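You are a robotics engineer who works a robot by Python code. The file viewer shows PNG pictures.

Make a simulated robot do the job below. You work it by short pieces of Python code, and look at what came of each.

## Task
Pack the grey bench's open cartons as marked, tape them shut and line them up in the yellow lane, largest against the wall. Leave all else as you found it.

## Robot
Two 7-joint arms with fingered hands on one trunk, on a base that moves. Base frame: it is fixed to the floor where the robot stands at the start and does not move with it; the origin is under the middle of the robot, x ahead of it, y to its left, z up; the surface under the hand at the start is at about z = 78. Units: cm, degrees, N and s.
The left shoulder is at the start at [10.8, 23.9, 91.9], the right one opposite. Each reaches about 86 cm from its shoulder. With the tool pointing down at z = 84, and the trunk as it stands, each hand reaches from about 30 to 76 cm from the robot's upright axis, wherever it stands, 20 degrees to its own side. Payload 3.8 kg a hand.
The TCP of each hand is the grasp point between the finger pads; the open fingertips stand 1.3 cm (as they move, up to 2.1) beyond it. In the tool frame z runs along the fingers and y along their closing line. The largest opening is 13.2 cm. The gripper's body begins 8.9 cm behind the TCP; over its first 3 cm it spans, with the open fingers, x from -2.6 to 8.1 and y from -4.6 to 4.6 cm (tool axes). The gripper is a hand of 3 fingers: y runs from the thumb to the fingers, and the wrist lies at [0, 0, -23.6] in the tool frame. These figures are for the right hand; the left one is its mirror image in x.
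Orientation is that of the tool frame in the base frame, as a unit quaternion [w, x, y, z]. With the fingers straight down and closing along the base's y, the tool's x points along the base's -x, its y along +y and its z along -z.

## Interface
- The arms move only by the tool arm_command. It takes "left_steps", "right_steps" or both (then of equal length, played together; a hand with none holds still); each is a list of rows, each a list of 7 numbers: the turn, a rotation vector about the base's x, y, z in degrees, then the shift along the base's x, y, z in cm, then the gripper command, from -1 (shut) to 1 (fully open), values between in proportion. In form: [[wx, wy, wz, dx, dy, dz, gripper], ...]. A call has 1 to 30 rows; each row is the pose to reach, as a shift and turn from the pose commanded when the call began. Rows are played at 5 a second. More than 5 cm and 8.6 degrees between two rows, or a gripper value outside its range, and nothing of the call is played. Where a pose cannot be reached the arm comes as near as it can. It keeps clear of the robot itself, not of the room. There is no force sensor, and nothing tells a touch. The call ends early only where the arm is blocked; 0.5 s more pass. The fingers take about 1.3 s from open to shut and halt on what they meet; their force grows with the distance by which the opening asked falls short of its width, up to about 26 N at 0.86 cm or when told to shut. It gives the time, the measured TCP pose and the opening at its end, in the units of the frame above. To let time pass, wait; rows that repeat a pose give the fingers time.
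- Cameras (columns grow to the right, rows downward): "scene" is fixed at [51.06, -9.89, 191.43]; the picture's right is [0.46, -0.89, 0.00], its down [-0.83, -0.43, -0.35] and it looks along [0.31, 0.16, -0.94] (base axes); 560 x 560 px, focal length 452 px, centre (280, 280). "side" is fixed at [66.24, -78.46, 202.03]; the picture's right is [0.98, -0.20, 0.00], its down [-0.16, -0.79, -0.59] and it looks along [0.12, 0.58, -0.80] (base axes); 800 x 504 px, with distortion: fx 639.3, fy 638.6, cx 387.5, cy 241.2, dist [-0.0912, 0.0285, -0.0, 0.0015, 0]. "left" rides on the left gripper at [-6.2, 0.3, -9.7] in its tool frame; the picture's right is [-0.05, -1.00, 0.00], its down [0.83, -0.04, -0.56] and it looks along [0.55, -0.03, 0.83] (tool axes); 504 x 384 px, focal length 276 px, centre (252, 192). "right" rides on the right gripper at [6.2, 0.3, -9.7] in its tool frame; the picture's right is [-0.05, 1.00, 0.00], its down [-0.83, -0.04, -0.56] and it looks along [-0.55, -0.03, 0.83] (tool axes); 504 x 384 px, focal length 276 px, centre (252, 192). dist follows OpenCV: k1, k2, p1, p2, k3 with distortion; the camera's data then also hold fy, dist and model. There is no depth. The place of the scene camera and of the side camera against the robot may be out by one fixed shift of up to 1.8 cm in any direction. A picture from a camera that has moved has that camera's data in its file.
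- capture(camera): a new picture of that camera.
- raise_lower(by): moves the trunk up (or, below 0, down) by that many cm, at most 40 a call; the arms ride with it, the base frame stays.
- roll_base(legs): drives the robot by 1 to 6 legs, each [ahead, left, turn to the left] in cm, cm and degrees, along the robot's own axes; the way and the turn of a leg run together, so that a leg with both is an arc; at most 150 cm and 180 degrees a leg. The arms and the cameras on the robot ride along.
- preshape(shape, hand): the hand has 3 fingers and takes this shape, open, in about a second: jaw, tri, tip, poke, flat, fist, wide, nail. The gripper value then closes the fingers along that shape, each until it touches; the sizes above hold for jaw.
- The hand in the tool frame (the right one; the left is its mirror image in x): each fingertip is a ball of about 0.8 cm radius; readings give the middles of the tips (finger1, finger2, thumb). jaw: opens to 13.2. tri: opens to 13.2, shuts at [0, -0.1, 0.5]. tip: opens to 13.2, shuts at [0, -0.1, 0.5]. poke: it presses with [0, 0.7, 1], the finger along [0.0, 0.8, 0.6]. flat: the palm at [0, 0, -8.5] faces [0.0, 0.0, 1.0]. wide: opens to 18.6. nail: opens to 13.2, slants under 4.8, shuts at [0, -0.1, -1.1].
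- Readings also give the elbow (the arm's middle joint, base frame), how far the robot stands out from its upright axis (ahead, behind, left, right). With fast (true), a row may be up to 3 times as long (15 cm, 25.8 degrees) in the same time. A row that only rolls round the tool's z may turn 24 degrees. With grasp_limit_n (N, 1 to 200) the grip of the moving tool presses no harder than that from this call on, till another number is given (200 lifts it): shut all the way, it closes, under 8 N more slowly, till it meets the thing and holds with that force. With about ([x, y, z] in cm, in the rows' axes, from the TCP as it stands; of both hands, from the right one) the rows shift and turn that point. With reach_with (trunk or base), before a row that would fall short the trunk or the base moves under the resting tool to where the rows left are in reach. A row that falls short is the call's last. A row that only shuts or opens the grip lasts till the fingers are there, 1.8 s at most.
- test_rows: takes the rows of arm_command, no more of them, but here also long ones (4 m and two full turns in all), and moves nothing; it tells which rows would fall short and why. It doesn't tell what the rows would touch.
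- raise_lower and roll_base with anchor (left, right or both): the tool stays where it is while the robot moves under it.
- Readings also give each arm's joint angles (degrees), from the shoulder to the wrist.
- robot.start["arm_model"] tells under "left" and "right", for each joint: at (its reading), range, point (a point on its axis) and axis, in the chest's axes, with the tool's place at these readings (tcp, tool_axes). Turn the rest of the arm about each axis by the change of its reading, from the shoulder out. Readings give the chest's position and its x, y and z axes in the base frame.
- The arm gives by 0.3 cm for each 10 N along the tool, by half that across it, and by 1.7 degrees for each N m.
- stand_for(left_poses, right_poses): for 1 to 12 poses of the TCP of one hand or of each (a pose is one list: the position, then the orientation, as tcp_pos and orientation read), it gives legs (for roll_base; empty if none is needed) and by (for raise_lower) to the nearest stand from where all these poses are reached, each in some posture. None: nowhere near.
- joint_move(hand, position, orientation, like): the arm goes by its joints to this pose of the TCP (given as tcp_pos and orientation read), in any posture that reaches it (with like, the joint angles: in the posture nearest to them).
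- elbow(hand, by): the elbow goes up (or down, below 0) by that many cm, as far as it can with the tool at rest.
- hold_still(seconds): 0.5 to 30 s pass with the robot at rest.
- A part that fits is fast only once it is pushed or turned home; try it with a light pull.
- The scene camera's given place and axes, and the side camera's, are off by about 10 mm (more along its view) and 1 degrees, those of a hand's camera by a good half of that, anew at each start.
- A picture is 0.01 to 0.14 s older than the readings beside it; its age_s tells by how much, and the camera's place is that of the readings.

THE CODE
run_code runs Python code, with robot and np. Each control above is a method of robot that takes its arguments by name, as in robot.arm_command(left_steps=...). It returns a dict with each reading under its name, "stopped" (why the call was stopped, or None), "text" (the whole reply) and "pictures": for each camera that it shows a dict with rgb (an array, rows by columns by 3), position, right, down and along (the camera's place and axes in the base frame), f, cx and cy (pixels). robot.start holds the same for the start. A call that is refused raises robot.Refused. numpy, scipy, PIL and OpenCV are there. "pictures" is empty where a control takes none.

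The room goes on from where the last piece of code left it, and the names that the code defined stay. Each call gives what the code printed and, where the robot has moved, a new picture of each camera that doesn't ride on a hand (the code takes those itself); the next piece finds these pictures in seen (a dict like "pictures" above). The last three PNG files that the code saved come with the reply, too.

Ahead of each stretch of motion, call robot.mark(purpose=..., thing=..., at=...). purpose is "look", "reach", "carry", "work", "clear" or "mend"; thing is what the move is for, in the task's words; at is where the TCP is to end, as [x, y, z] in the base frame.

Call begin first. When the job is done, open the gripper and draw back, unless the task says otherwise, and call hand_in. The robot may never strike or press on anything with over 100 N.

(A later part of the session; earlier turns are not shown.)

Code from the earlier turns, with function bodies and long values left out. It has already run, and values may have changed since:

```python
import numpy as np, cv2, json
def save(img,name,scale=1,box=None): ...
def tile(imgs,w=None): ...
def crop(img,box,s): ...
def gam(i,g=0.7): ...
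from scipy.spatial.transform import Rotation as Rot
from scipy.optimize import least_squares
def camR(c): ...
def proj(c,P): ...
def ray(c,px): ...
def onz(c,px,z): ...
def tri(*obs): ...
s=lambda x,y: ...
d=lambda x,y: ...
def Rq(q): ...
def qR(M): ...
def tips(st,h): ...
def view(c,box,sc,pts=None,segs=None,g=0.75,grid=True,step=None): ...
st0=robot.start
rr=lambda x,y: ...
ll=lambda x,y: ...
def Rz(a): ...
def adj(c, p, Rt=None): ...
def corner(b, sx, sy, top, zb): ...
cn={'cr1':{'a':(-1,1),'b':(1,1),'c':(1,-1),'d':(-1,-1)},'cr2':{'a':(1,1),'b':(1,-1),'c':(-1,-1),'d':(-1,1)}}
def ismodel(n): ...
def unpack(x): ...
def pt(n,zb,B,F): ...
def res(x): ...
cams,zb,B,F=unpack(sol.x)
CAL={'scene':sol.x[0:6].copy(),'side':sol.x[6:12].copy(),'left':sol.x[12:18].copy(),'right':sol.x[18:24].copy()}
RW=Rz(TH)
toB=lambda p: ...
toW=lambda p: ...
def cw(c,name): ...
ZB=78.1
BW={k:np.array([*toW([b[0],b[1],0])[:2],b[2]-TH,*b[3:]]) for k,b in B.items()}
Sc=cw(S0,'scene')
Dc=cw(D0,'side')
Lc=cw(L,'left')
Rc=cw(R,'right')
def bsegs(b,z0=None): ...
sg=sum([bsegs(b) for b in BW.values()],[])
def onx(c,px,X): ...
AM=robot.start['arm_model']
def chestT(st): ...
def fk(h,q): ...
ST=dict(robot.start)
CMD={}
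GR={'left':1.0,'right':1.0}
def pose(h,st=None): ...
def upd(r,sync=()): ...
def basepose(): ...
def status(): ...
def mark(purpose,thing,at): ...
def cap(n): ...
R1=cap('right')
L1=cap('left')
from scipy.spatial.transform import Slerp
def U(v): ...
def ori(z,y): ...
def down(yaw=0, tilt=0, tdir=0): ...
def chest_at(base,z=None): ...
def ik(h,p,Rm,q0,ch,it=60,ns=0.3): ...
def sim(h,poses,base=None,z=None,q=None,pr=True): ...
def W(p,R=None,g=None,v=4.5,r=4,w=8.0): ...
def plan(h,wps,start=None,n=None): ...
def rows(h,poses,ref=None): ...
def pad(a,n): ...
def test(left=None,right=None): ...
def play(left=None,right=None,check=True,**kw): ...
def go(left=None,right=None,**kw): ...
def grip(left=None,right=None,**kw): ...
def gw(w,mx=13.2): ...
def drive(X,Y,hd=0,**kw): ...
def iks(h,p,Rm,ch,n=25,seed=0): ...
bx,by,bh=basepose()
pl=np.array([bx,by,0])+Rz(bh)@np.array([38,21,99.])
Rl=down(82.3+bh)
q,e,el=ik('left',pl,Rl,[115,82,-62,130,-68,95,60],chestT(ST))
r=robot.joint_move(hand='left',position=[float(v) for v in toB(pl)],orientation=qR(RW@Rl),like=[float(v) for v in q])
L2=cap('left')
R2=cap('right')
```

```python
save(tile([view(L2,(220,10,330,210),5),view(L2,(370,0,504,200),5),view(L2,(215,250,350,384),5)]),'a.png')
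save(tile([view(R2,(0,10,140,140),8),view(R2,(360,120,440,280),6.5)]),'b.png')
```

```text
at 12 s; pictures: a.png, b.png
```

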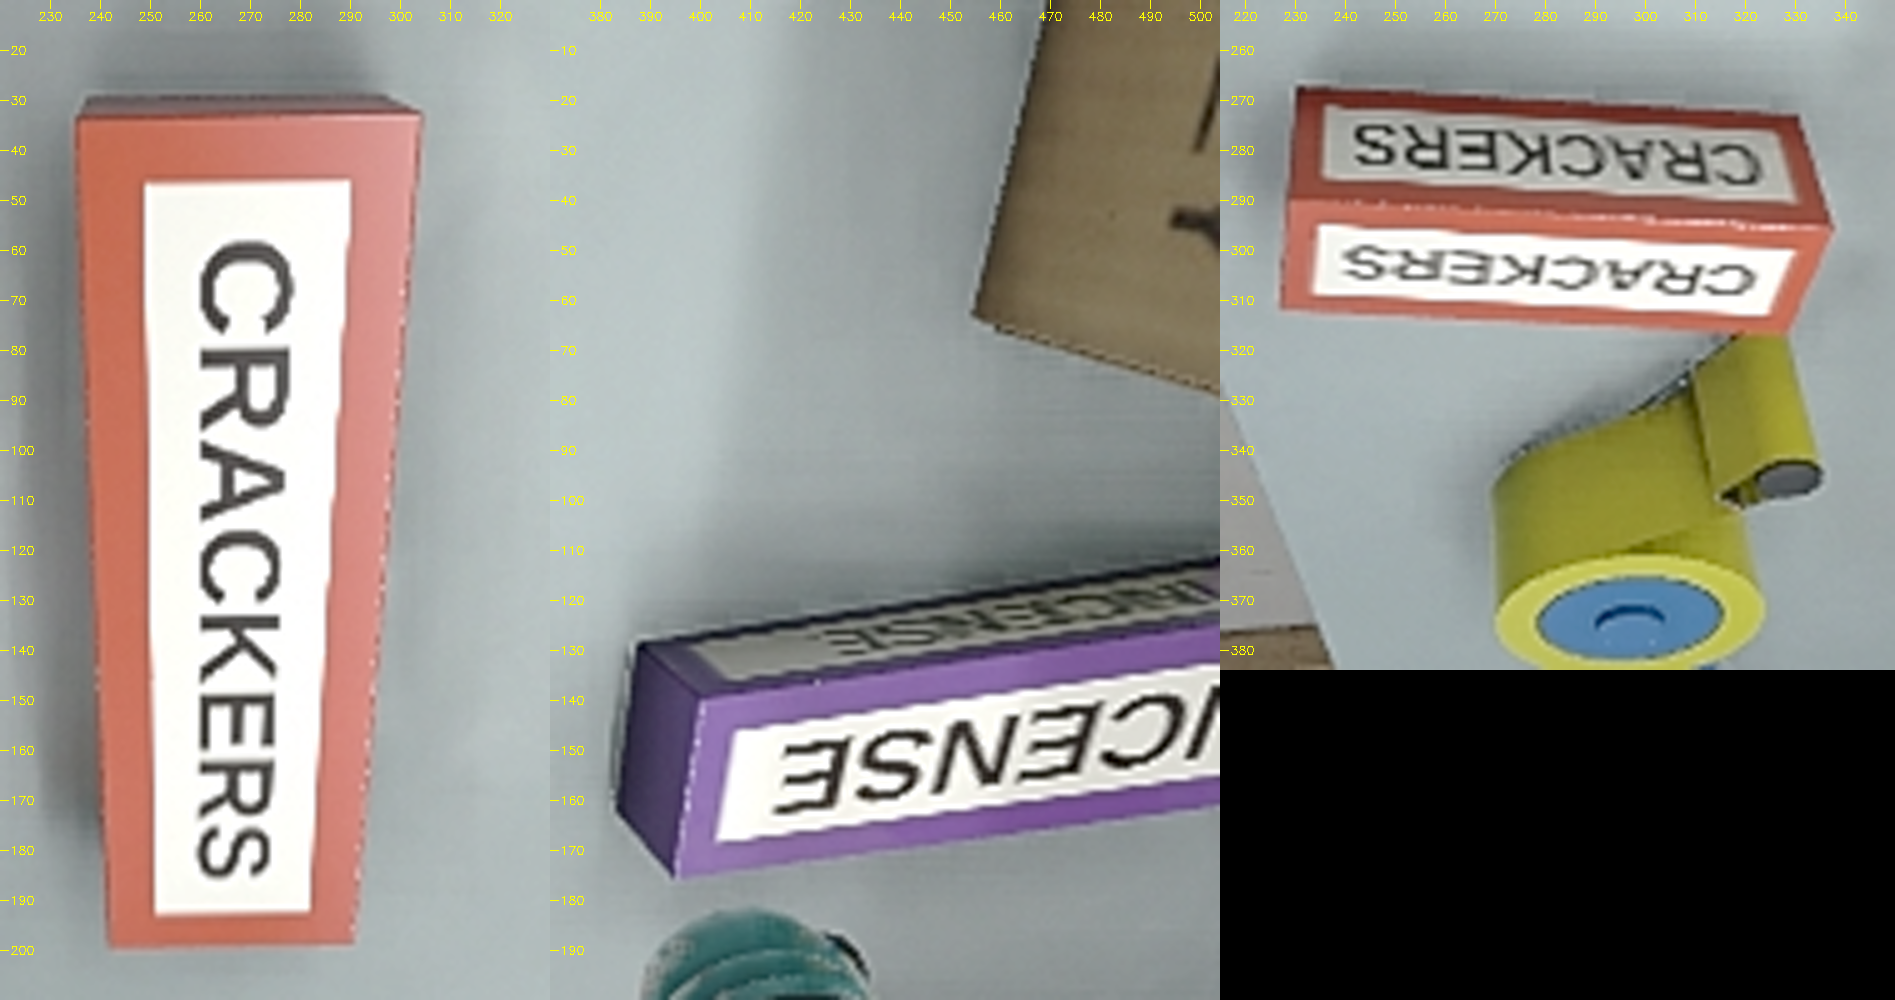

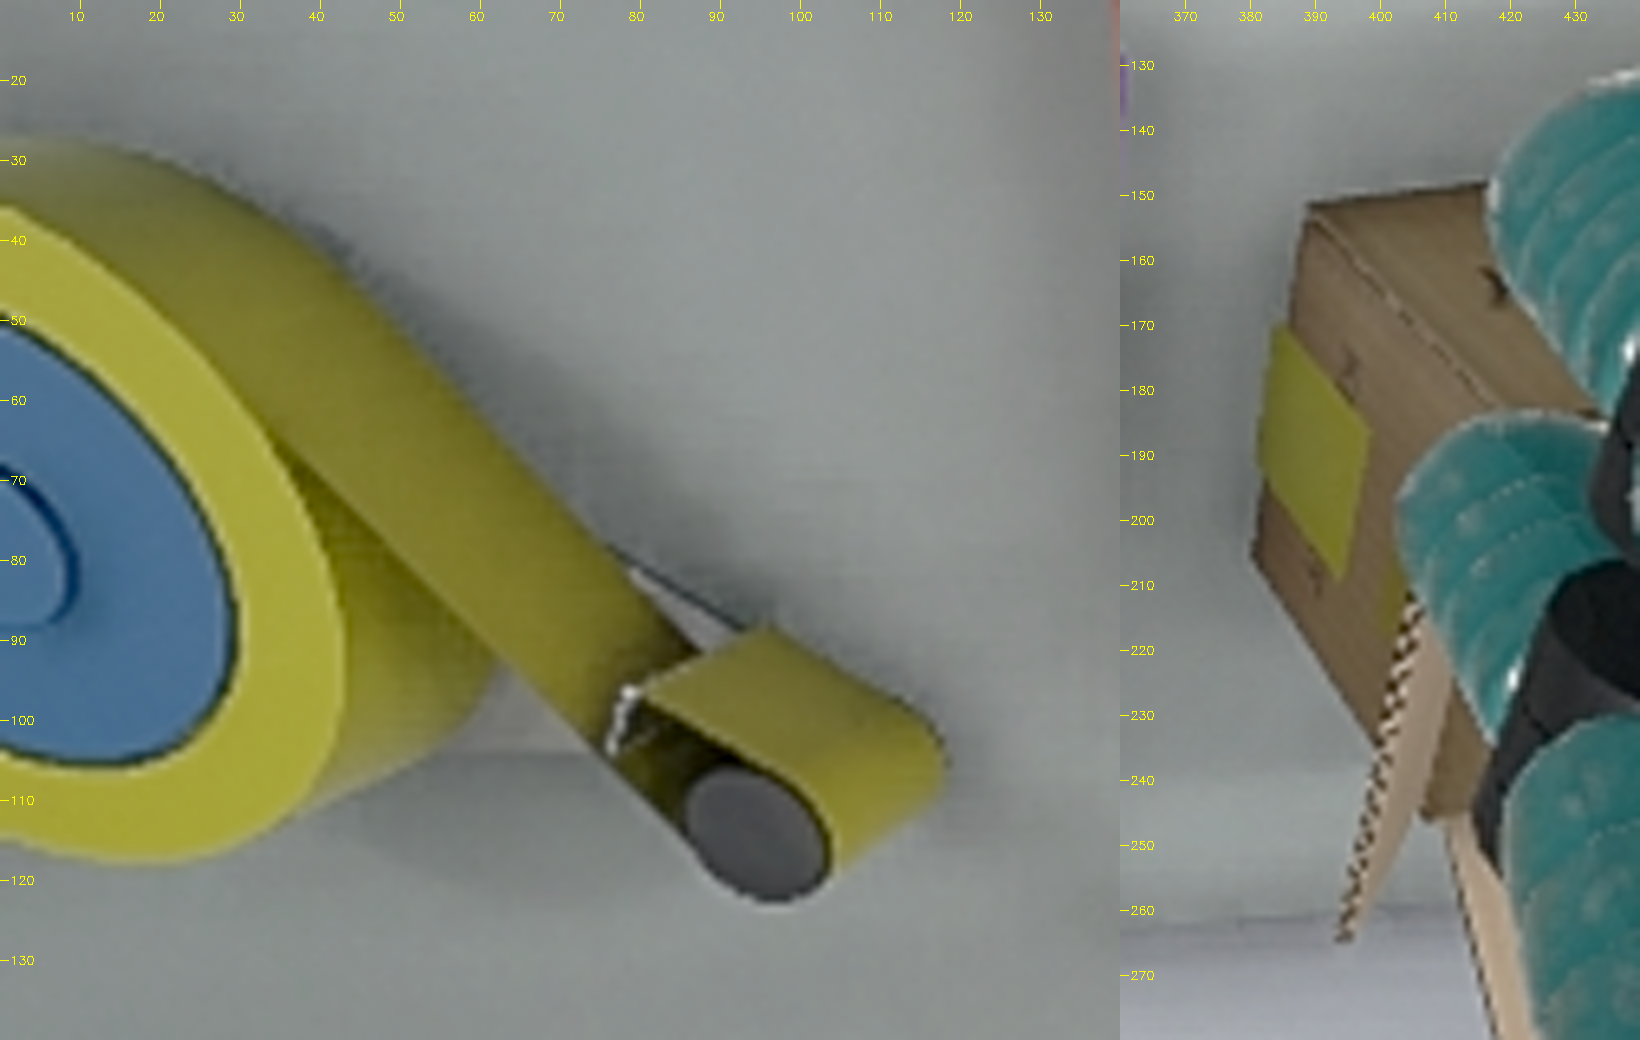

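```python
def cp(k,n,top): return corner(BW[k],*cn[k][n],top,ZB)
p1=lambda x,y:(220+x/5,10+y/5); p2=lambda x,y:(370+(x-550)/5,y/5); p3=lambda x,y:(215+(x-1220)/5,250+y/5)
ob=[(L2,cp('cr1','d',1),p1(75,116)),(L2,cp('cr1','a',1),p1(424,112)),(L2,cp('cr1','b',1),p1(353,945)),(L2,cp('cr1','c',1),p1(109,949)),(L2,cp('cr1','d',0),p1(88,97)),(L2,cp('cr1','a',0),p1(388,95)),
(L2,cp('in1','d',0),p2(637,642)),(L2,cp('in1','d',1),p2(703,700)),(L2,cp('in1','c',1),p2(676,880)),(L2,cp('in1','c',0),p2(616,812)),(L2,cp('sm','NR',0),p2(972,316)),
(L2,cp('cr2','d',0),p3(1298,86)),(L2,cp('cr2','a',0),p3(1799,116)),(L2,cp('cr2','a',1),p3(1834,227)),(L2,cp('cr2','d',1),p3(1287,197)),(L2,cp('cr2','c',1),p3(1280,308)),(L2,toW(F['roller']),p3(1788,480)),(L2,toW(F['hub']),p3(1630,620)),
(Lc,toW(F['lane_near_r']),ll(331,157)),(L1,toW(F['lane_near_r']),((968-520)/2.2,139/2.2)),(L1,toW(F['lane_near_l']),((663-520)/2.2,264/2.2))]
def r_(p): return np.r_[np.concatenate([proj(adj(c,p),X)[0]-px for c,X,px in ob]),p[:3]/0.6,p[3:]/0.8]
so=least_squares(r_,np.zeros(6),loss='soft_l1'); print(so.x,CAL['left']); print(so.fun[:-6].reshape(-1,2).T)
dL=so.x.copy(); CAL['left']=CAL['left']+dL; L2=adj(L2,dL)
q8=lambda x,y:(x/8,10+y/8)
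sb=lambda x,y:(330+x/7,345+y/7); db=lambda x,y:(330+(x-1050)/5,320+y/5); rb=lambda x,y:(400-x/4.5,384-y/4.5)
G={}
G['roller']=tri((R2,q8(757,835)),(L2,p3(1788,480)),(Rc,rb(1137,251)),(Sc,sb(105,142)),(Dc,db(1228,71)))
G['blade']=tri((R2,q8(628,690)),(L2,p3(1718,497)),(Rc,rb(1219,287)))
G['bladeroot']=tri((R2,q8(611,748)),(Rc,rb(1222,266)))
G['hub']=tri((L2,p3(1630,620)),(Sc,sb(416,352)),(Dc,db(1241,345)),(R1,(326/3,730/3)))
G['hend_far']=tri((Sc,sb(962,298)),(Dc,db(1585,685)))
G['hend_near']=tri((Sc,sb(958,345)),(Dc,db(1555,722)))
G['hfront_far']=tri((Sc,sb(590,266)),(Dc,db(1402,432)))
G['plate']=tri((Sc,sb(597,430)),(Dc,db(1320,557)))
for k in G: print(k,G[k])
print('roll edge',onz(Sc,sb(418,187),83.4),onz(Sc,sb(580,355),83.4),onz(Sc,sb(250,345),83.4))
print('roller edge',onz(R2,q8(686,810),83.4),onz(R2,q8(832,860),83.4),onz(R2,q8(775,903),83.4),onz(R2,q8(735,768),83.4))
print('plate edge',onz(Sc,sb(165,175),78.4),onz(Sc,sb(318,212),78.4),onz(Sc,sb(545,258),78.4))
```

```text
[ 0.14 -0.36 -0.37  0.58 -0.8   0.37] [ 0.   -0.4  -0.11 -0.32  0.02 -0.06]
[[ 0.93 -0.04  0.31  0.4   0.06 -0.11  1.21 -0.93 -0.78  1.29  4.58 -0.64  0.12 -0.29 -0.03 -0.5  -0.26 -0.78 -4.1  -2.65  0.63]
 [ 0.39  0.28 -0.42 -0.55  0.46  0.07  0.7  -1.06 -2.28 -0.21 -0.45  0.21  0.4  -0.13 -0.28 -0.37  0.25  0.32  0.24  0.4   0.66]]
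roller (array([ 61.69, -44.93,  83.5 ]), [0.04, 0.05, 0.06, 0.11, 0.07])
blade (array([ 59.21, -46.16,  83.32]), [0.09, 0.08, 0.06])
bladeroot (array([ 59.95, -46.81,  83.5 ]), [0.02, 0.02])
hub (array([ 55.46, -55.38,  83.34]), [0.13, 0.12, 0.1, 0.15])
hend_far (array([ 58.51, -73.87,  82.7 ]), [0.05, 0.05])
hend_near (array([ 57.07, -74.1 ,  81.46]), [0.01, 0.01])
hfront_far (array([ 58.82, -61.58,  82.04]), [0.04, 0.04])
plate (array([ 53.95, -62.78,  78.05]), [0.16, 0.16])
roll edge [ 60.82 -55.47  83.4 ] [ 55.62 -60.75  83.4 ] [ 55.2  -49.79  83.4 ]
roller edge [ 61.15 -46.07  83.4 ] [ 62.32 -43.93  83.4 ] [ 62.93 -45.25  83.4 ] [ 60.57 -44.9   83.4 ]
plate edge [ 61.52 -47.66  78.4 ] [ 60.58 -53.07  78.4 ] [ 59.51 -61.04  78.4 ]
at 12 s; pictures: none, as the robot has not moved
```

```python
c1=np.array([*BW['cr1'][:2],80.6]); c2=np.array([*BW['cr2'][:2],80.6])
mark('reach','crackers',c2)
go(left=[W(c1+[0,0,7],down(82.3),gw(9.5),v=3),W(c1,v=2.2)],right=[W(c2+[0,0,9],down(-14.1),gw(9.5)),W(c2,v=3)])
grip(left=-1,right=-1,grasp_limit_n=16); status()
print(ST['left_fingertips'],ST['right_fingertips'])
L3=cap('left');R3=cap('right')
save(tile([view(L3,(0,0,504,384),1.9,segs=sg),view(R3,(0,0,504,384),1.9,segs=sg)]),'a.png')
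```

```text
{"left joints allow a turn about the tool's z of": [250.0, -90.0], "right joints allow a turn about the tool's z of": [160.0, -180.0]}
{"left joints allow a turn about the tool's z of": [250.0, -90.0], "right joints allow a turn about the tool's z of": [160.0, -180.0]}
t 17.3 base [ 14.89 -18.43  -4.3 ] chest [ 18.56 -18.93 108.8 ] bow 25.4 stopped None
left [55.57 -3.64 80.71] z [-0. -0. -1.] y [-0.99  0.13  0.  ] w 5.18 err [-0.08  0.12  0.11] [-0.01  0.26  0.24] 
   q [103.9, 72.9, -84.7, 128.9, -93.9, 75.8, 76.7] elb [ 50.1   24.61 111.71]
right [ 54.28 -32.95  80.6 ] z [-0. -0. -1.] y [ 0.24  0.97 -0.  ] w 5.21 err [-0.08 -0.13 -0.  ] [-0.18  0.18  0.1 ] 
   q [105.3, 59.5, -82.4, 122.8, 86.1, -79.4, 6.5] elb [ 47.25 -61.27 110.29]
[[-1.21, 3.17, 0.53], [1.17, 3.23, 0.47], [0.03, -3.75, 0.39]] [[1.19, 3.11, 0.5], [-1.24, 3.22, 0.51], [-0.04, -3.65, 0.41]]
at 17 s; pictures: scene, side, a.png
```

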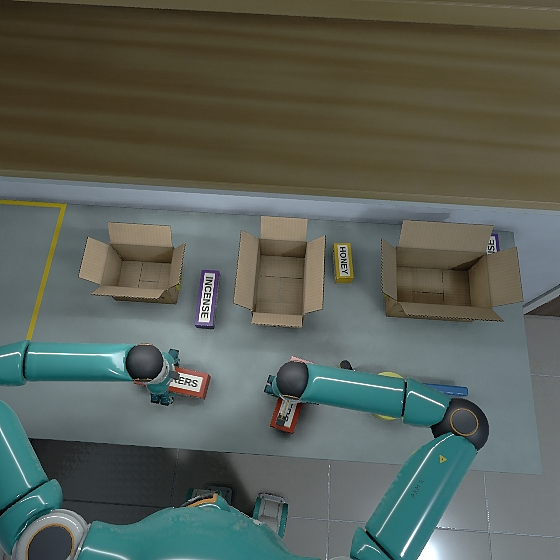

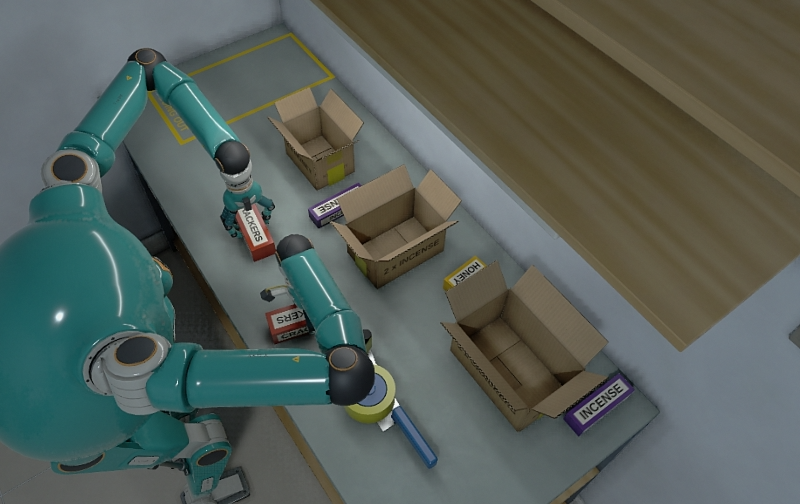

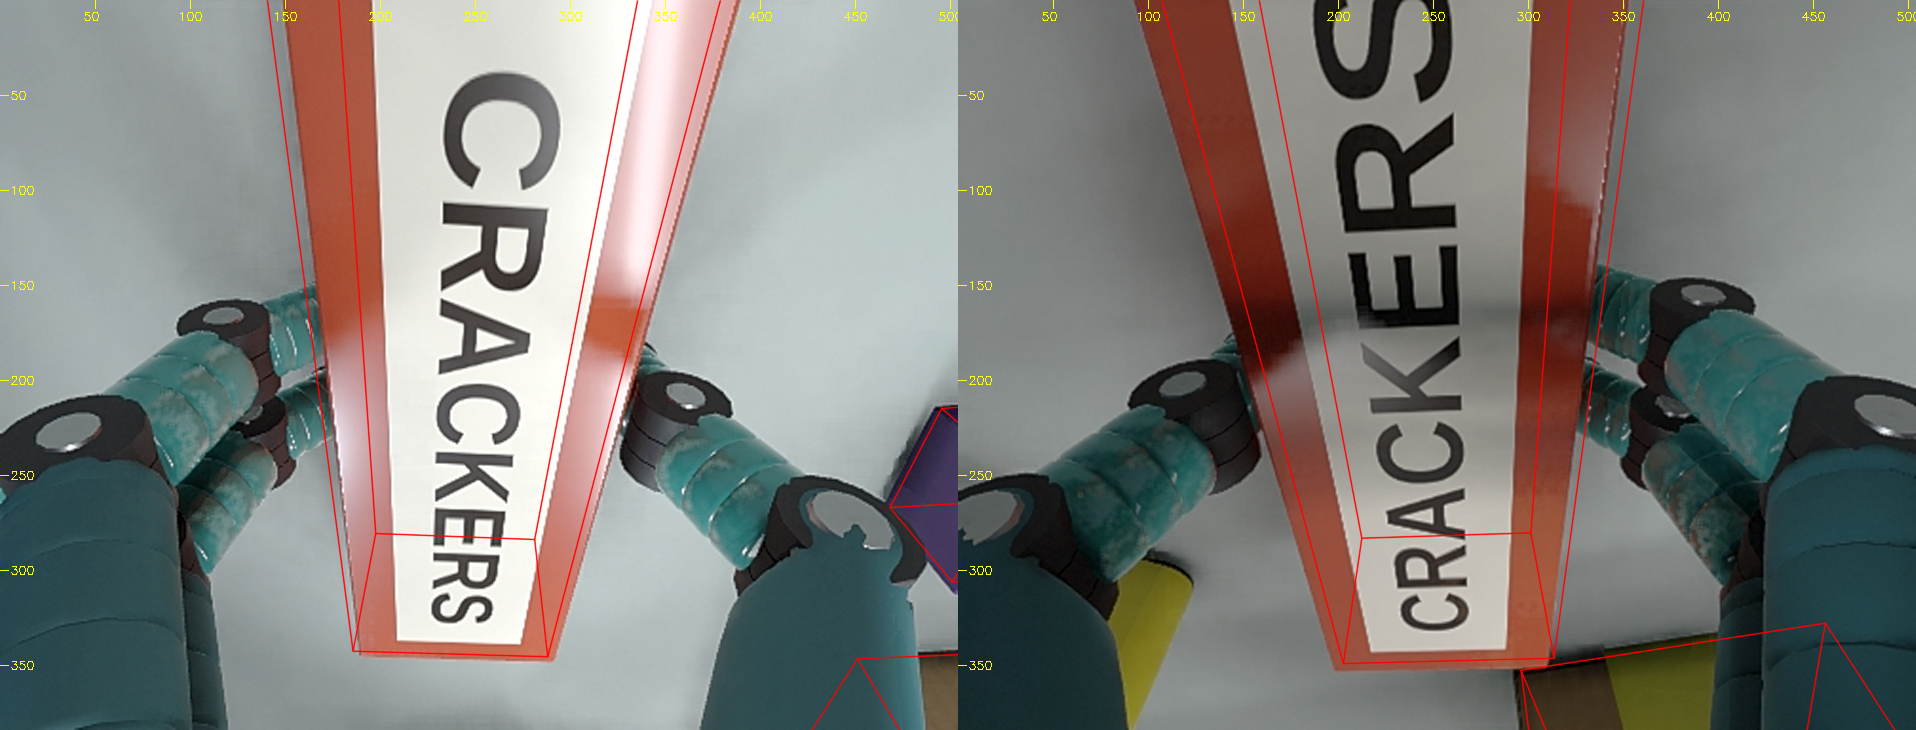

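```python
def intool(c,h,px,x,st=None):
    p,Rm=pose(h,st); o,dd=ray(c,px); o=Rm.T@(o-p); dd=Rm.T@dd; return o+dd*(x-o[0])/dd[0]
f=lambda x,y:((x-958)/1.9,y/1.9)
print([intool(R3,'right',f(*a),2.2) for a in[(1700,295),(1755,305),(1890,415)]])
print([intool(R3,'right',f(*a),1.1) for a in[(1180,385),(1130,400),(990,515)]])
f=lambda x,y:((x-907)/1.8,y/1.8)
print('open',[intool(Rc,'right',f(*a),2.2,st0) for a in[(1765,285)]],[intool(Rc,'right',f(*a),1.1,st0) for a in[(975,372),(925,487)]])
q=sim('left',[([55.6,-55,99],down(70)),([83.2,-67.2,99],down(90)),([83.2,-67.2,81],down(90)),([83.2,-67.2,99],down(90)),([89.6,-44.3,98],down(5,15)),([89.6,-44.3,80],down(5,15))],(14,-72,-20))
q=sim('right',[([55.6,-55,99],down(-40)),([83.2,-67.2,99],down(-90)),([83.2,-67.2,85],down(-90)),([83.2,-85,95],down(0)),([92.9,-83.5,95],down(0,15)),([92.9,-83.5,80],down(0,15)),([81.4,-28.2,97],down(0,15)),([81.4,-28.2,81],down(0,15))],(14,-45,25))
```

```text
[array([ 2.2 ,  4.54, -1.73]), array([ 2.2 ,  5.19, -2.15]), array([ 2.2 ,  5.29, -4.82])]
[array([ 1.1 , -4.05, -2.  ]), array([ 1.1 , -4.72, -2.38]), array([ 1.1 , -5.35, -4.75])]
open [array([ 2.2 ,  6.62, -2.2 ])] [array([ 1.1 , -6.59, -2.05]), array([ 1.1 , -5.52, -4.7 ])]
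  l [ 55.6 -55.   99. ] err 0.0 [117 108 -68 136 -63  94  57] elb [ 46 -27 119]
  l [ 83.2 -67.2  99. ] err 0.0 [125  62 -88  61 -73  95  46] elb [ 61 -48 119]
  l [ 83.2 -67.2  81. ] err 0.0 [109  59 -90  66 -79  76  49] elb [ 62 -47 111]
  l [ 83.2 -67.2  99. ] err 0.0 [128  62 -93  61 -70  93  45] elb [ 60 -48 120]
  l [ 89.6 -44.3  98. ] err 0.0 [118  87 -89  66 -82  80 -60] elb [ 55 -35 118]
  l [ 89.6 -44.3  80. ] err 0.0 [ 97  83 -89  69 -83  58 -56] elb [ 57 -34 112]
  r [ 55.6 -55.   99. ] err 0.0 [120 101 -69 137 117 -93  40] elb [ 53 -85 120]
  r [ 83.2 -67.2  99. ] err 0.0 [117  92 -83  73 104 -97  33] elb [ 57 -81 118]
  r [ 83.2 -67.2  85. ] err 0.0 [101  90 -85  79 103 -78  35] elb [ 58 -82 114]
  r [ 83.2 -85.   95. ] err 0.0 [103 102 -81  59 105 -92 -83] elb [ 53 -86 117]
  r [ 92.9 -83.5  95. ] err 0.0 [102  92 -77  45 101 -79 -87] elb [ 57 -82 115]
  r [ 92.9 -83.5  80. ] err 0.0 [ 81  87 -74  47 107 -61 -87] elb [ 58 -82 109]
  r [ 81.4 -28.2  97. ] err 0.0 [123  43 -80  61  87 -90 -21] elb [ 62 -55 117]
  r [ 81.4 -28.2  81. ] err 0.0 [110  40 -84  63  80 -75 -15] elb [ 63 -55 109]
at 17 s; pictures: none, as the robot has not moved
```

```python
_oldextra=None
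st0keys=set(st0)|{"left joints allow a turn about the tool's z of","right joints allow a turn about the tool's z of"}
st0={**st0,"left joints allow a turn about the tool's z of":0,"right joints allow a turn about the tool's z of":0}
def drive(X,Y,hd=0,n=1,**kw):
    x,y,h0=basepose(); legs=[]
    for i in range(n):
        hs=h0+(hd-h0)*i/n
        dv=Rz(-hs)@np.array([X-x,Y-y,0])/n; th=np.radians(hd-h0)/n
        if abs(th)>1e-3:
            V=np.array([[np.sin(th),-(1-np.cos(th))],[1-np.cos(th),np.sin(th)]])/th; dv=np.linalg.solve(V,dv[:2])
        legs.append([float(dv[0]),float(dv[1]),float((hd-h0)/n)])
    r=robot.roll_base(legs=legs,**kw); upd(r,('left','right'))
    if r['stopped']: print(r['stopped'])
    return r
mark('carry','crackers',[57,-2,97])
go(left=[W(c1+[0,0,6],v=3),W([56,-3,97],down(90))],right=[W(c2+[0,0,6],v=3),W([54,-36,96],down(-40))])
mark('carry','crackers',[58,-68,97])
drive(12.5,-66,-27,n=2); status()
L4=cap('left'); save(view(L4,(0,0,504,384),2.5,segs=sg),'a.png')
```

```text
t 24.4 base [ 11.73 -66.65 -26.9 ] chest [ 15.38 -68.5  108.57] bow 25.5 stopped None
left [ 55.75 -68.06  97.13] z [ 0. -0. -1.] y [-0.92  0.38 -0.  ] w 5.17 err [0. 0. 0.] [0. 0. 0.] 
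   q [120.9, 80.1, -73.1, 126.2, -69.4, 91.0, 78.5] elb [ 58.58 -37.97 119.  ]
right [ 41.43 -97.61  96.  ] z [-0. -0. -1.] y [ 0.88  0.47 -0.01] w 5.2 err [0. 0. 0.] [0. 0. 0.] 
   q [120.1, 70.1, -72.2, 123.3, 108.1, -91.4, 26.2] elb [  22.04 -119.99  118.36]
at 24 s; pictures: scene, side, a.png
```

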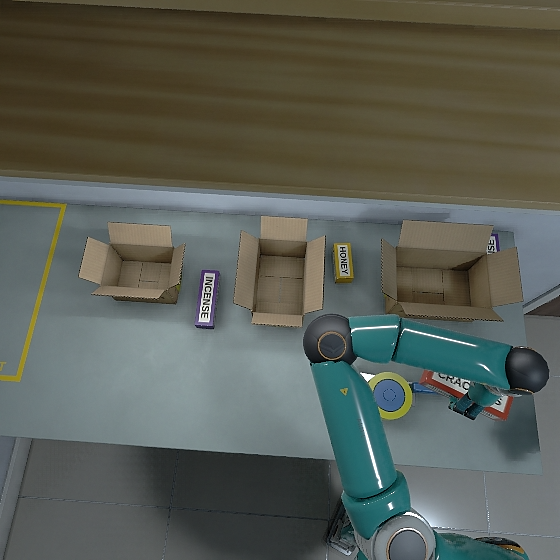

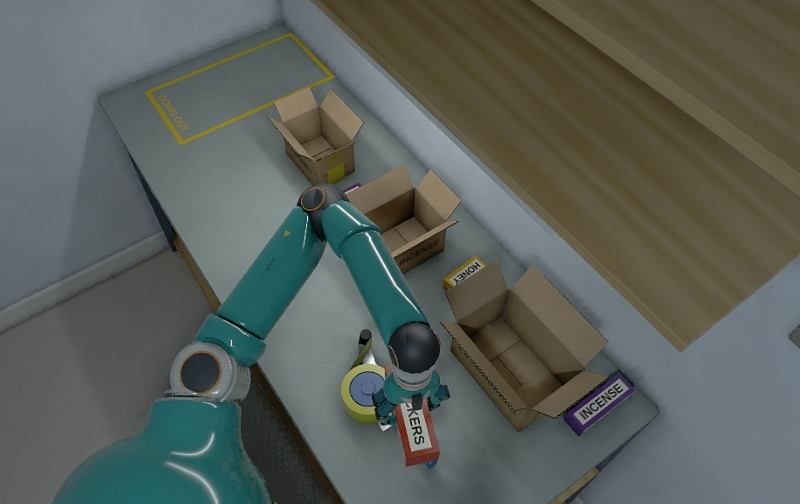

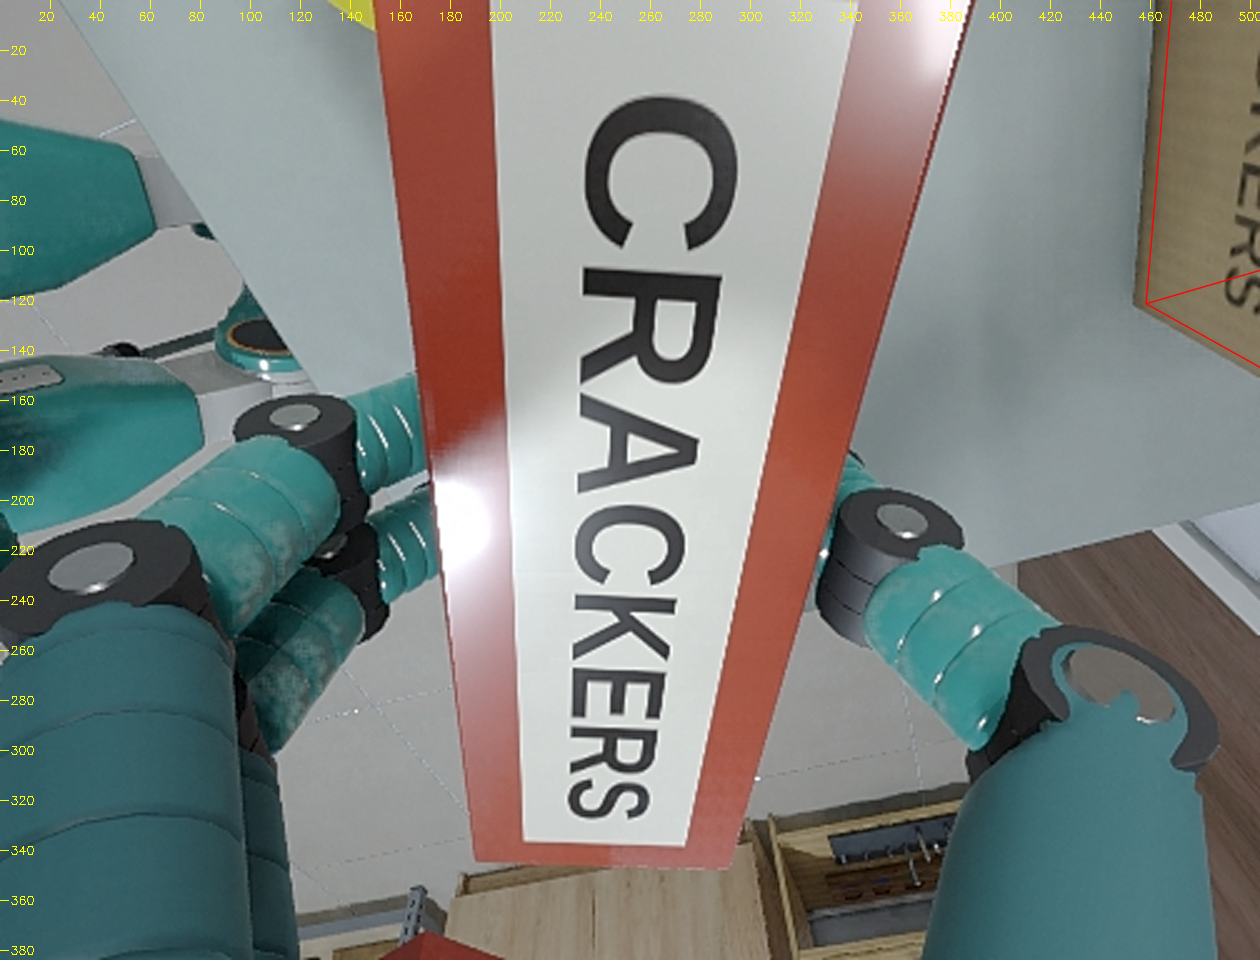

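```python
mark('carry','crackers',[83,-67.2,94.5])
go(left=[W([66,-67.5,99.5],down(100)),W([82.9,-67.2,99.5],down(90),r=3.5),W([82.9,-67.2,94.5],v=2.5)]); status()
L5=cap('left'); save(view(L5,(0,0,504,384),3,segs=bsegs(BW['lg'])),'a.png')
```

```text
t 27.0 base [ 11.73 -66.67 -26.9 ] chest [ 15.46 -68.41 108.42] bow 25.8 stopped None
left [ 83.11 -67.04  94.38] z [-0. -0. -1.] y [-1. -0.  0.] w 5.16 err [ 0.21  0.16 -0.12] [-0.03  0.25  0.27] 
   q [116.0, 64.3, -79.3, 61.3, -80.2, 94.6, 50.1] elb [ 61.61 -45.85 115.3 ]
right [ 41.44 -97.58  96.02] z [-0. -0. -1.] y [ 0.88  0.47 -0.01] w 5.2 err [0.01 0.03 0.02] [0. 0. 0.] 
   q [120.5, 70.2, -72.0, 123.3, 108.4, -91.7, 26.3] elb [  21.85 -119.93  118.45]
at 27 s; pictures: scene, side, a.png
```

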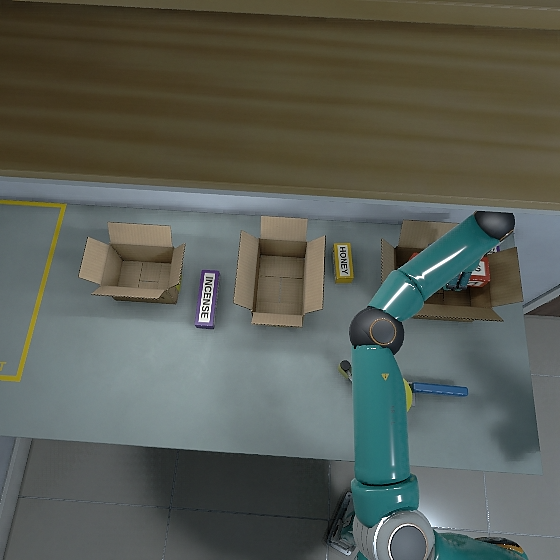

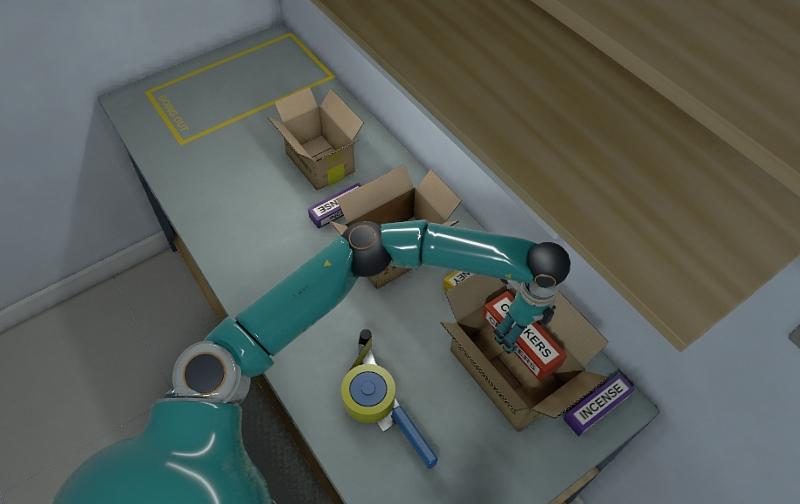

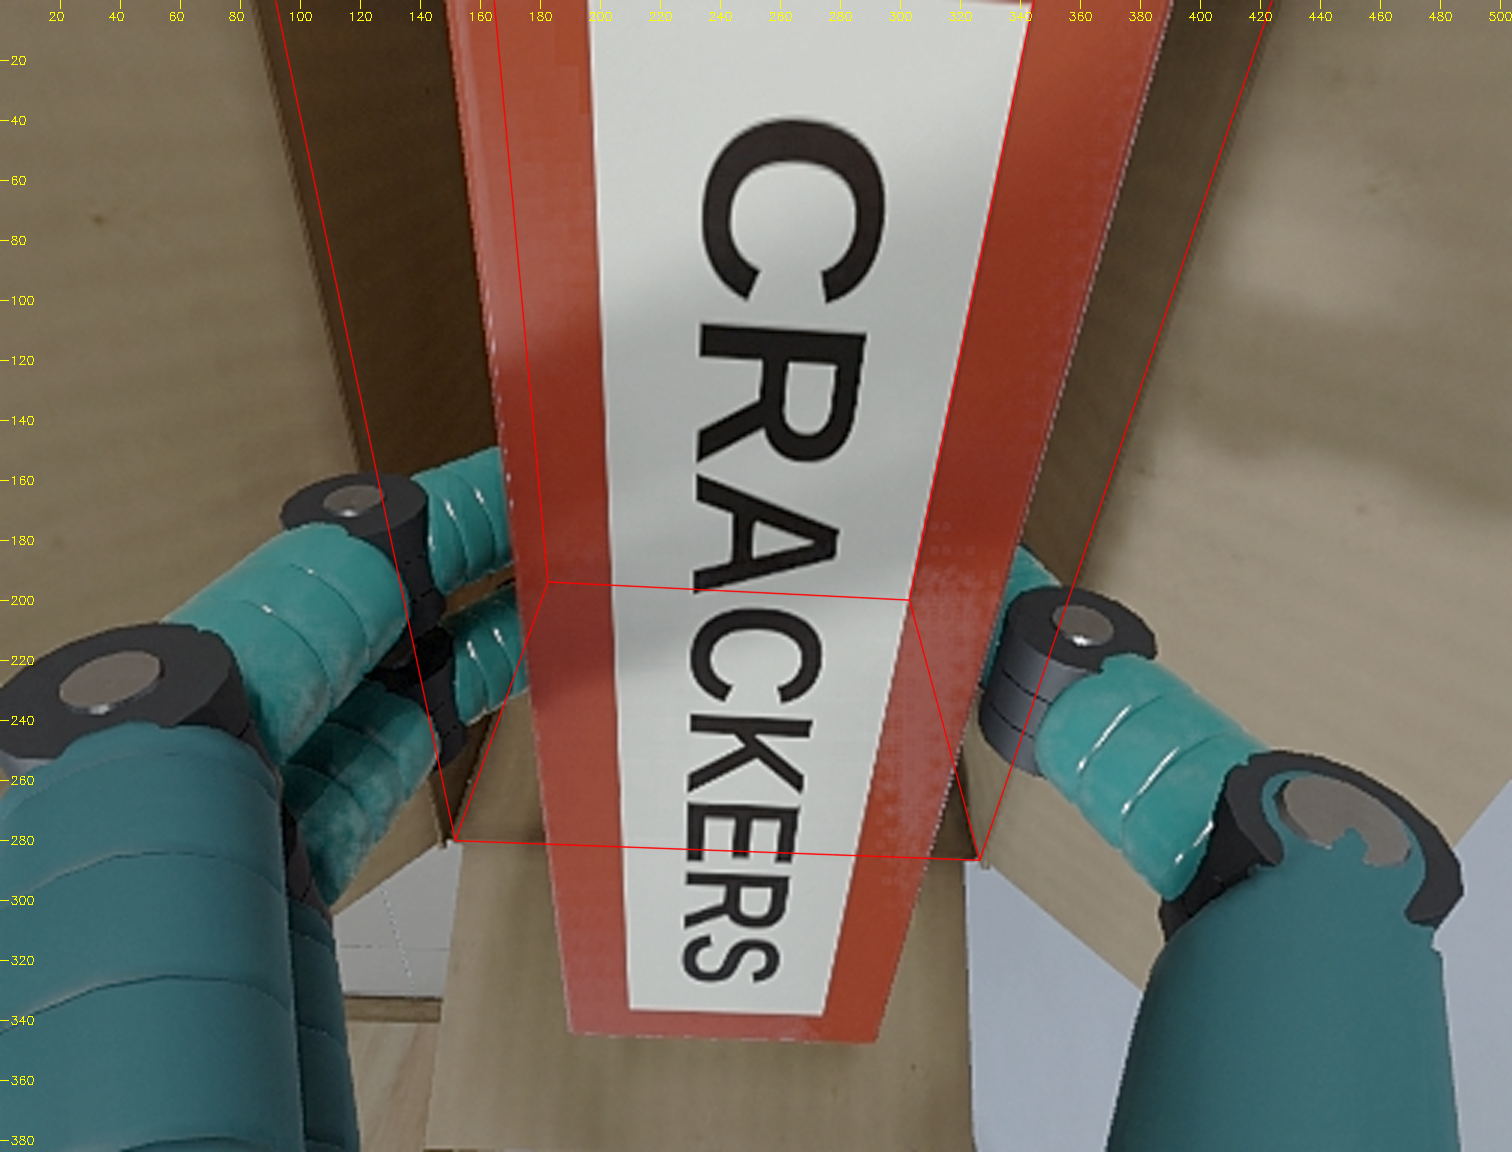

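```python
for z in(90.1,90.5): print([onz(L5,(x/3,y/3),z) for x,y in[(264,0),(352,440),(450,838),(1268,0),(1085,560),(975,858)]])
off=pose('left')[0]-CMD['left'][0]
tgt=np.array([83.0,-67.2,81.25])-off*[1,1,0]
mark('carry','crackers',tgt)
go(left=[W(tgt+[0,0,6],v=3),W(tgt,v=1.6)]); status()
L6=cap('left'); save(view(L6,(0,0,504,384),2.5,segs=bsegs(BW['lg'])),'a.png')
```

```text
[array([ 76.05, -60.11,  90.1 ]), array([ 75.9, -66.8,  90.1]), array([ 76.13, -78.1 ,  90.1 ]), array([ 90.05, -59.18,  90.1 ]), array([ 90.19, -68.54,  90.1 ]), array([ 90.  , -78.09,  90.1 ])]
[array([ 76.24, -60.11,  90.5 ]), array([ 76.1 , -66.61,  90.5 ]), array([ 76.32, -77.58,  90.5 ]), array([ 89.84, -59.2 ,  90.5 ]), array([ 89.98, -68.3 ,  90.5 ]), array([ 89.8 , -77.58,  90.5 ])]
t 29.1 base [ 11.73 -66.67 -27.  ] chest [ 15.25 -68.57 108.69] bow 25.4 stopped None
left [ 82.83 -67.23  81.3 ] z [-0. -0. -1.] y [-1. -0.  0.] w 5.16 err [0.04 0.13 0.05] [-0.13  0.19  0.27] 
   q [103.5, 61.6, -81.9, 63.6, -82.7, 80.1, 51.5] elb [ 62.12 -46.16 109.74]
right [ 41.41 -97.59  96.01] z [-0. -0. -1.] y [ 0.88  0.47 -0.01] w 5.2 err [-0.02  0.02  0.01] [0. 0. 0.] 
   q [119.9, 70.0, -72.3, 123.3, 107.9, -91.2, 26.2] elb [  22.11 -119.84  118.23]
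at 29 s; pictures: scene, side, a.png
```

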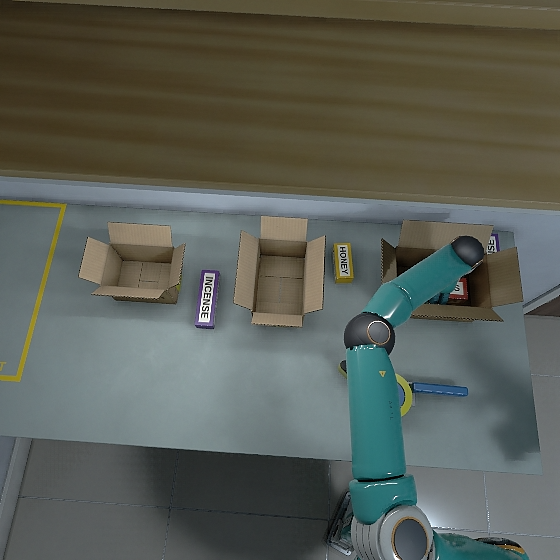

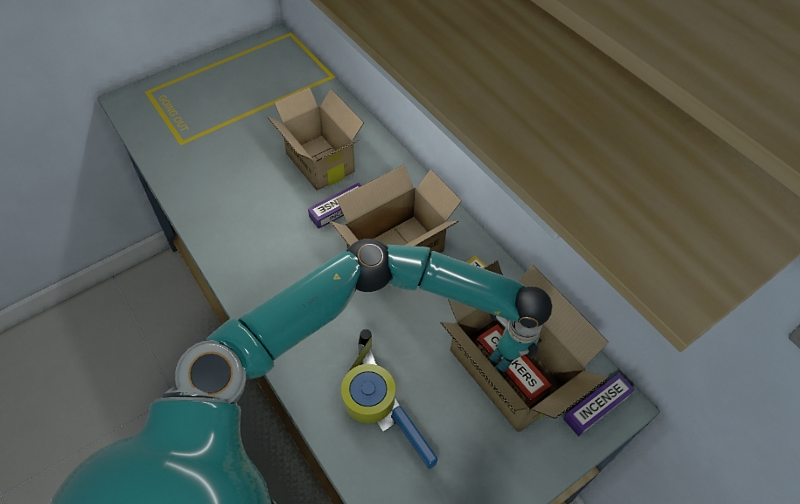

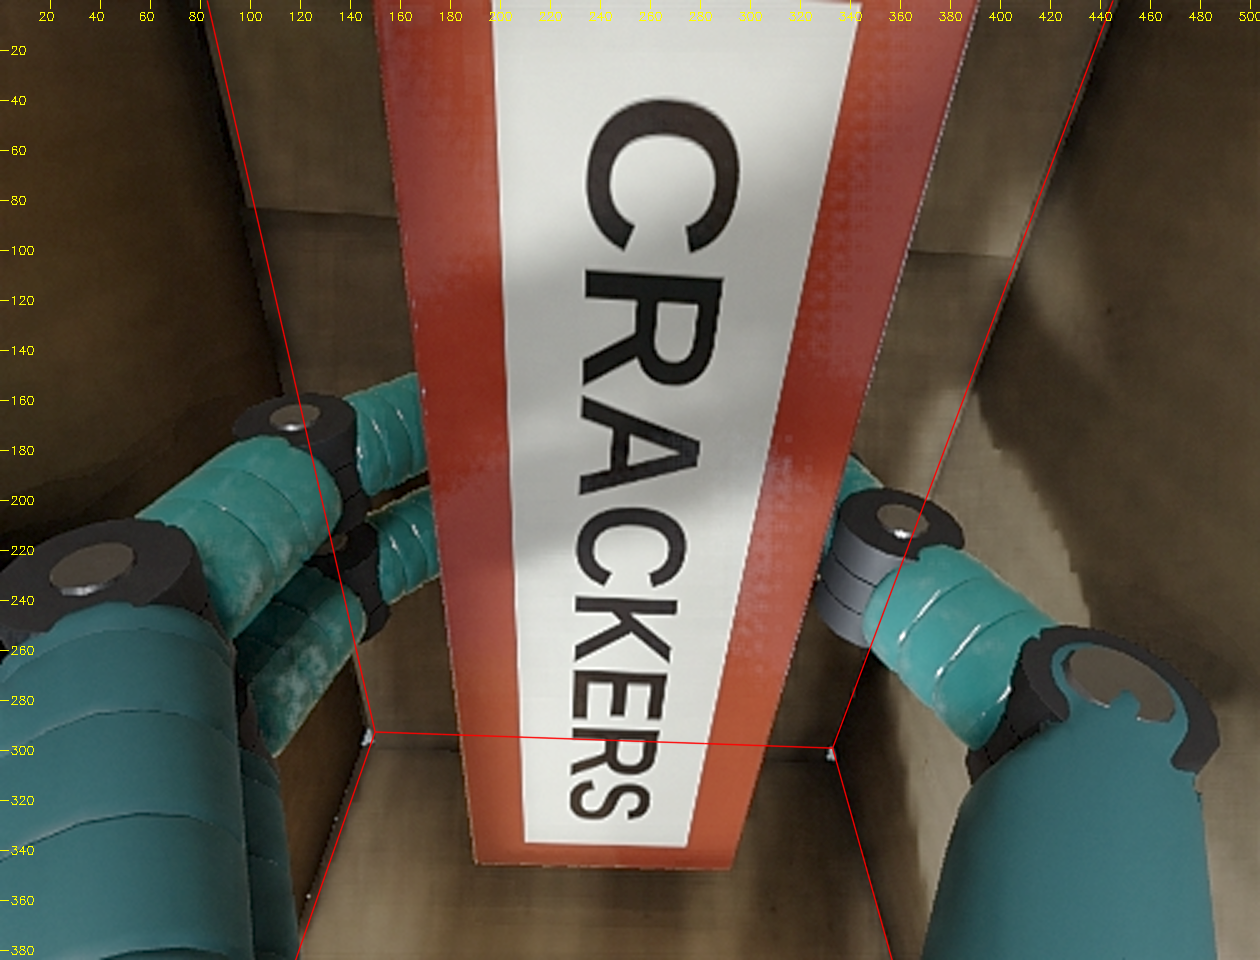

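```python
mark('clear','crackers',[83,-67.2,97])
grip(left=gw(6.4))
p=CMD['left'][0]
go(left=[W(p+[0,0,8],v=2.5),W([p[0],p[1],96.5])]); status()
def intoolY(c,h,px,y,st):
    p,Rm=pose(h,st); o,dd=ray(c,px); o=Rm.T@(o-p); dd=Rm.T@dd; return o+dd*(y-o[1])/dd[1]
f=lambda x,y:(110+x/7,y/7)
for n,a,y in[('cam',(523,357),0),('cam',(497,433),-1),('cam',(452,420),-1),('cam',(465,365),-1),('cam',(487,342),1),('cable',(440,333),0),('box',(123,392),-1),('box',(150,485),-1),('box',(160,388),0),('flange',(125,290),0),('flange',(320,290),0)]:
    print(n,intoolY(Dc,'left',f(*a),y,st0))
L7=cap('left'); save(view(L7,(0,0,504,384),2.5,segs=bsegs(BW['lg'])),'a.png')
```

```text
t 31.7 base [ 11.73 -66.67 -27.  ] chest [ 15.27 -68.58 108.68] bow 25.4 stopped None
left [ 82.73 -67.06  96.18] z [-0. -0. -1.] y [-1. -0.  0.] w 6.39 err [-0.06  0.3  -0.32] [-0.13  0.19  0.11] 
   q [116.6, 64.3, -78.3, 61.1, -80.3, 96.4, 50.3] elb [ 61.36 -46.21 116.2 ]
right [ 41.43 -97.6   96.  ] z [-0. -0. -1.] y [ 0.88  0.47 -0.01] w 5.2 err [-0.01  0.01  0.  ] [0. 0. 0.] 
   q [119.9, 70.0, -72.3, 123.3, 108.0, -91.3, 26.2] elb [  22.11 -119.84  118.23]
cam [ -8.52   0.   -12.96]
cam [ -7.2   -1.   -10.91]
cam [ -5.93  -1.   -11.64]
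cam [ -6.84  -1.   -13.67]
cam [ -7.37   1.   -13.  ]
cable [ -6.18   0.   -14.28]
box [  3.8   -1.   -14.37]
box [  4.04  -1.   -10.71]
box [  2.91   0.   -13.62]
flange [  2.88   0.   -17.4 ]
flange [ -2.95   0.   -16.46]
at 32 s; pictures: scene, side, a.png
```

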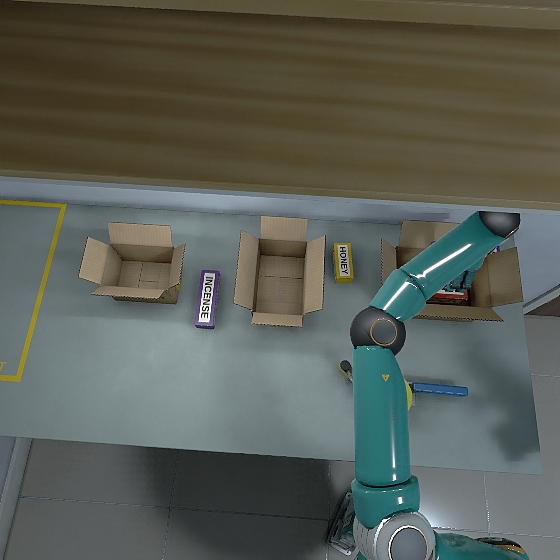

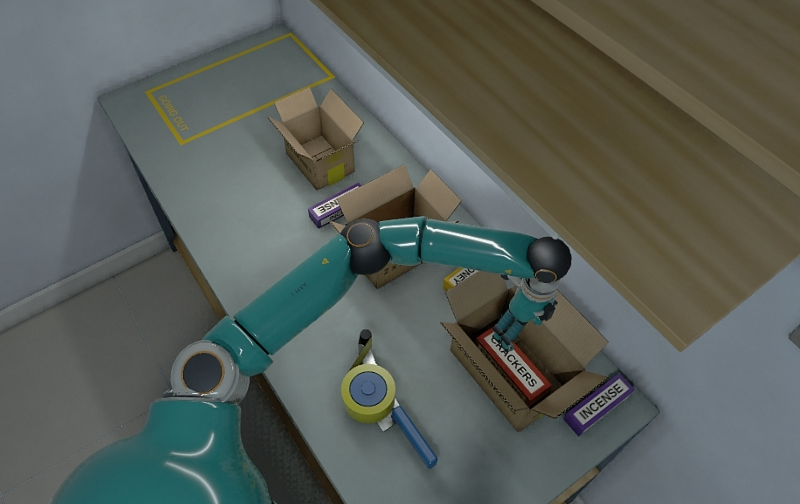

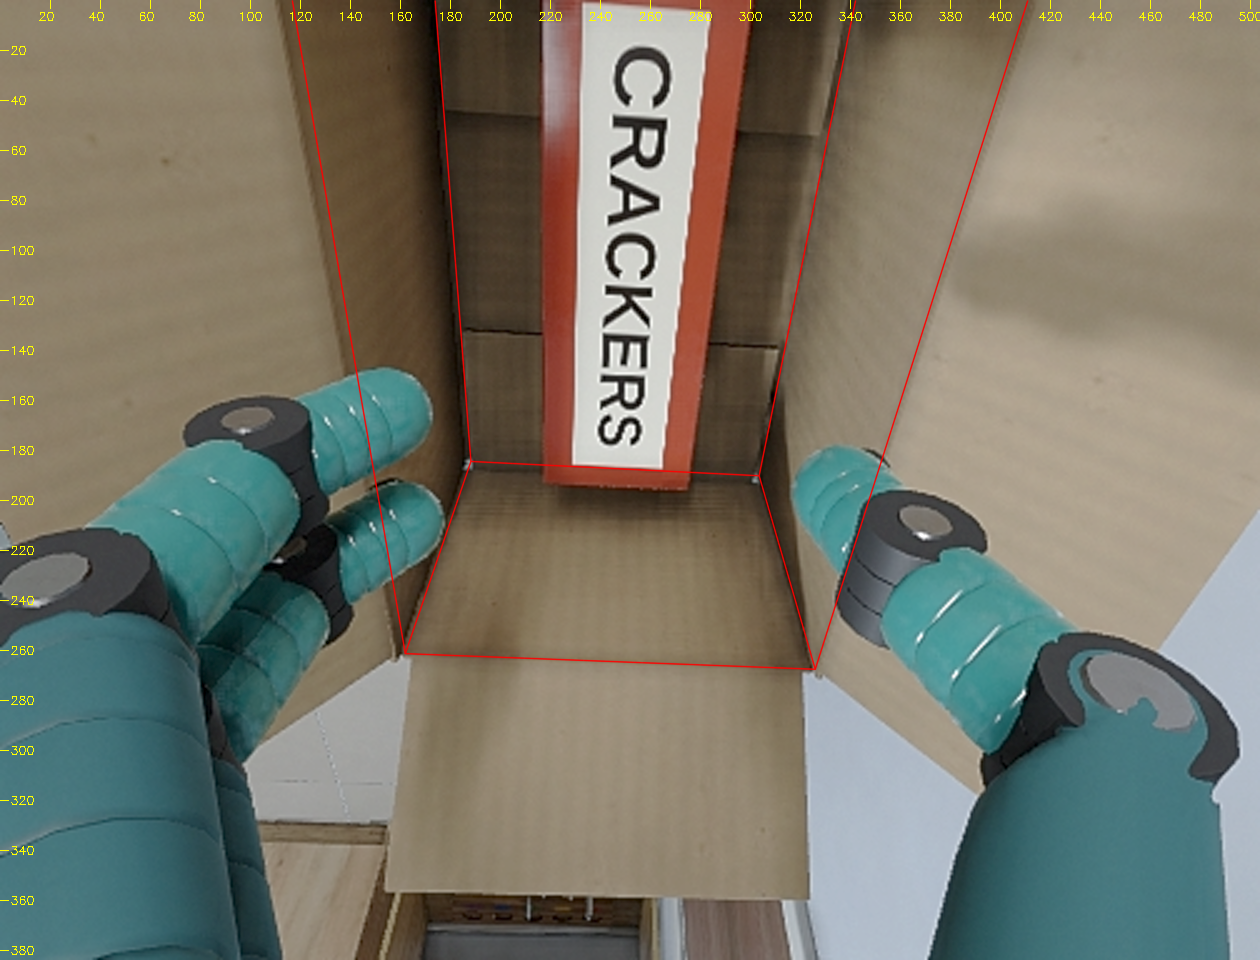

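```python
ho=np.array([89.5,-44.5,80.5]); Rho=down(94.9,13,94.9)
Rtop=Rot.from_euler('y',-8,degrees=True).as_matrix()@Rho
mark('reach','honey',ho)
pl=plan('left',[W([84,-61,98.3],down(91,4,40),gw(8)),W([89,-44.6,98],Rtop,gw(12.6),r=3),W(ho+[0,0,7],Rho,v=3)])
play(left=pl); status()
L8=cap('left'); save(view(L8,(0,0,504,384),2.5,segs=bsegs(BW['ho'])),'a.png')
```

```text
t 34.2 base [ 11.73 -66.67 -26.9 ] chest [ 15.29 -68.56 108.66] bow 25.4 stopped None
left [ 89.65 -44.42  87.55] z [-0.02  0.23 -0.97] y [-1.   -0.08  0.  ] w 12.71 err [0.15 0.08 0.05] [ 0.07  0.06 -0.04] 
   q [105.8, 70.6, -85.5, 42.1, -87.8, 91.8, 26.5] elb [ 61.14 -41.67 111.79]
right [ 41.43 -97.58  96.03] z [-0. -0. -1.] y [ 0.88  0.47 -0.01] w 5.2 err [0.   0.03 0.03] [0. 0. 0.] 
   q [120.0, 70.0, -72.3, 123.3, 108.0, -91.3, 26.2] elb [  22.11 -119.84  118.23]
at 34 s; pictures: scene, side, a.png
```

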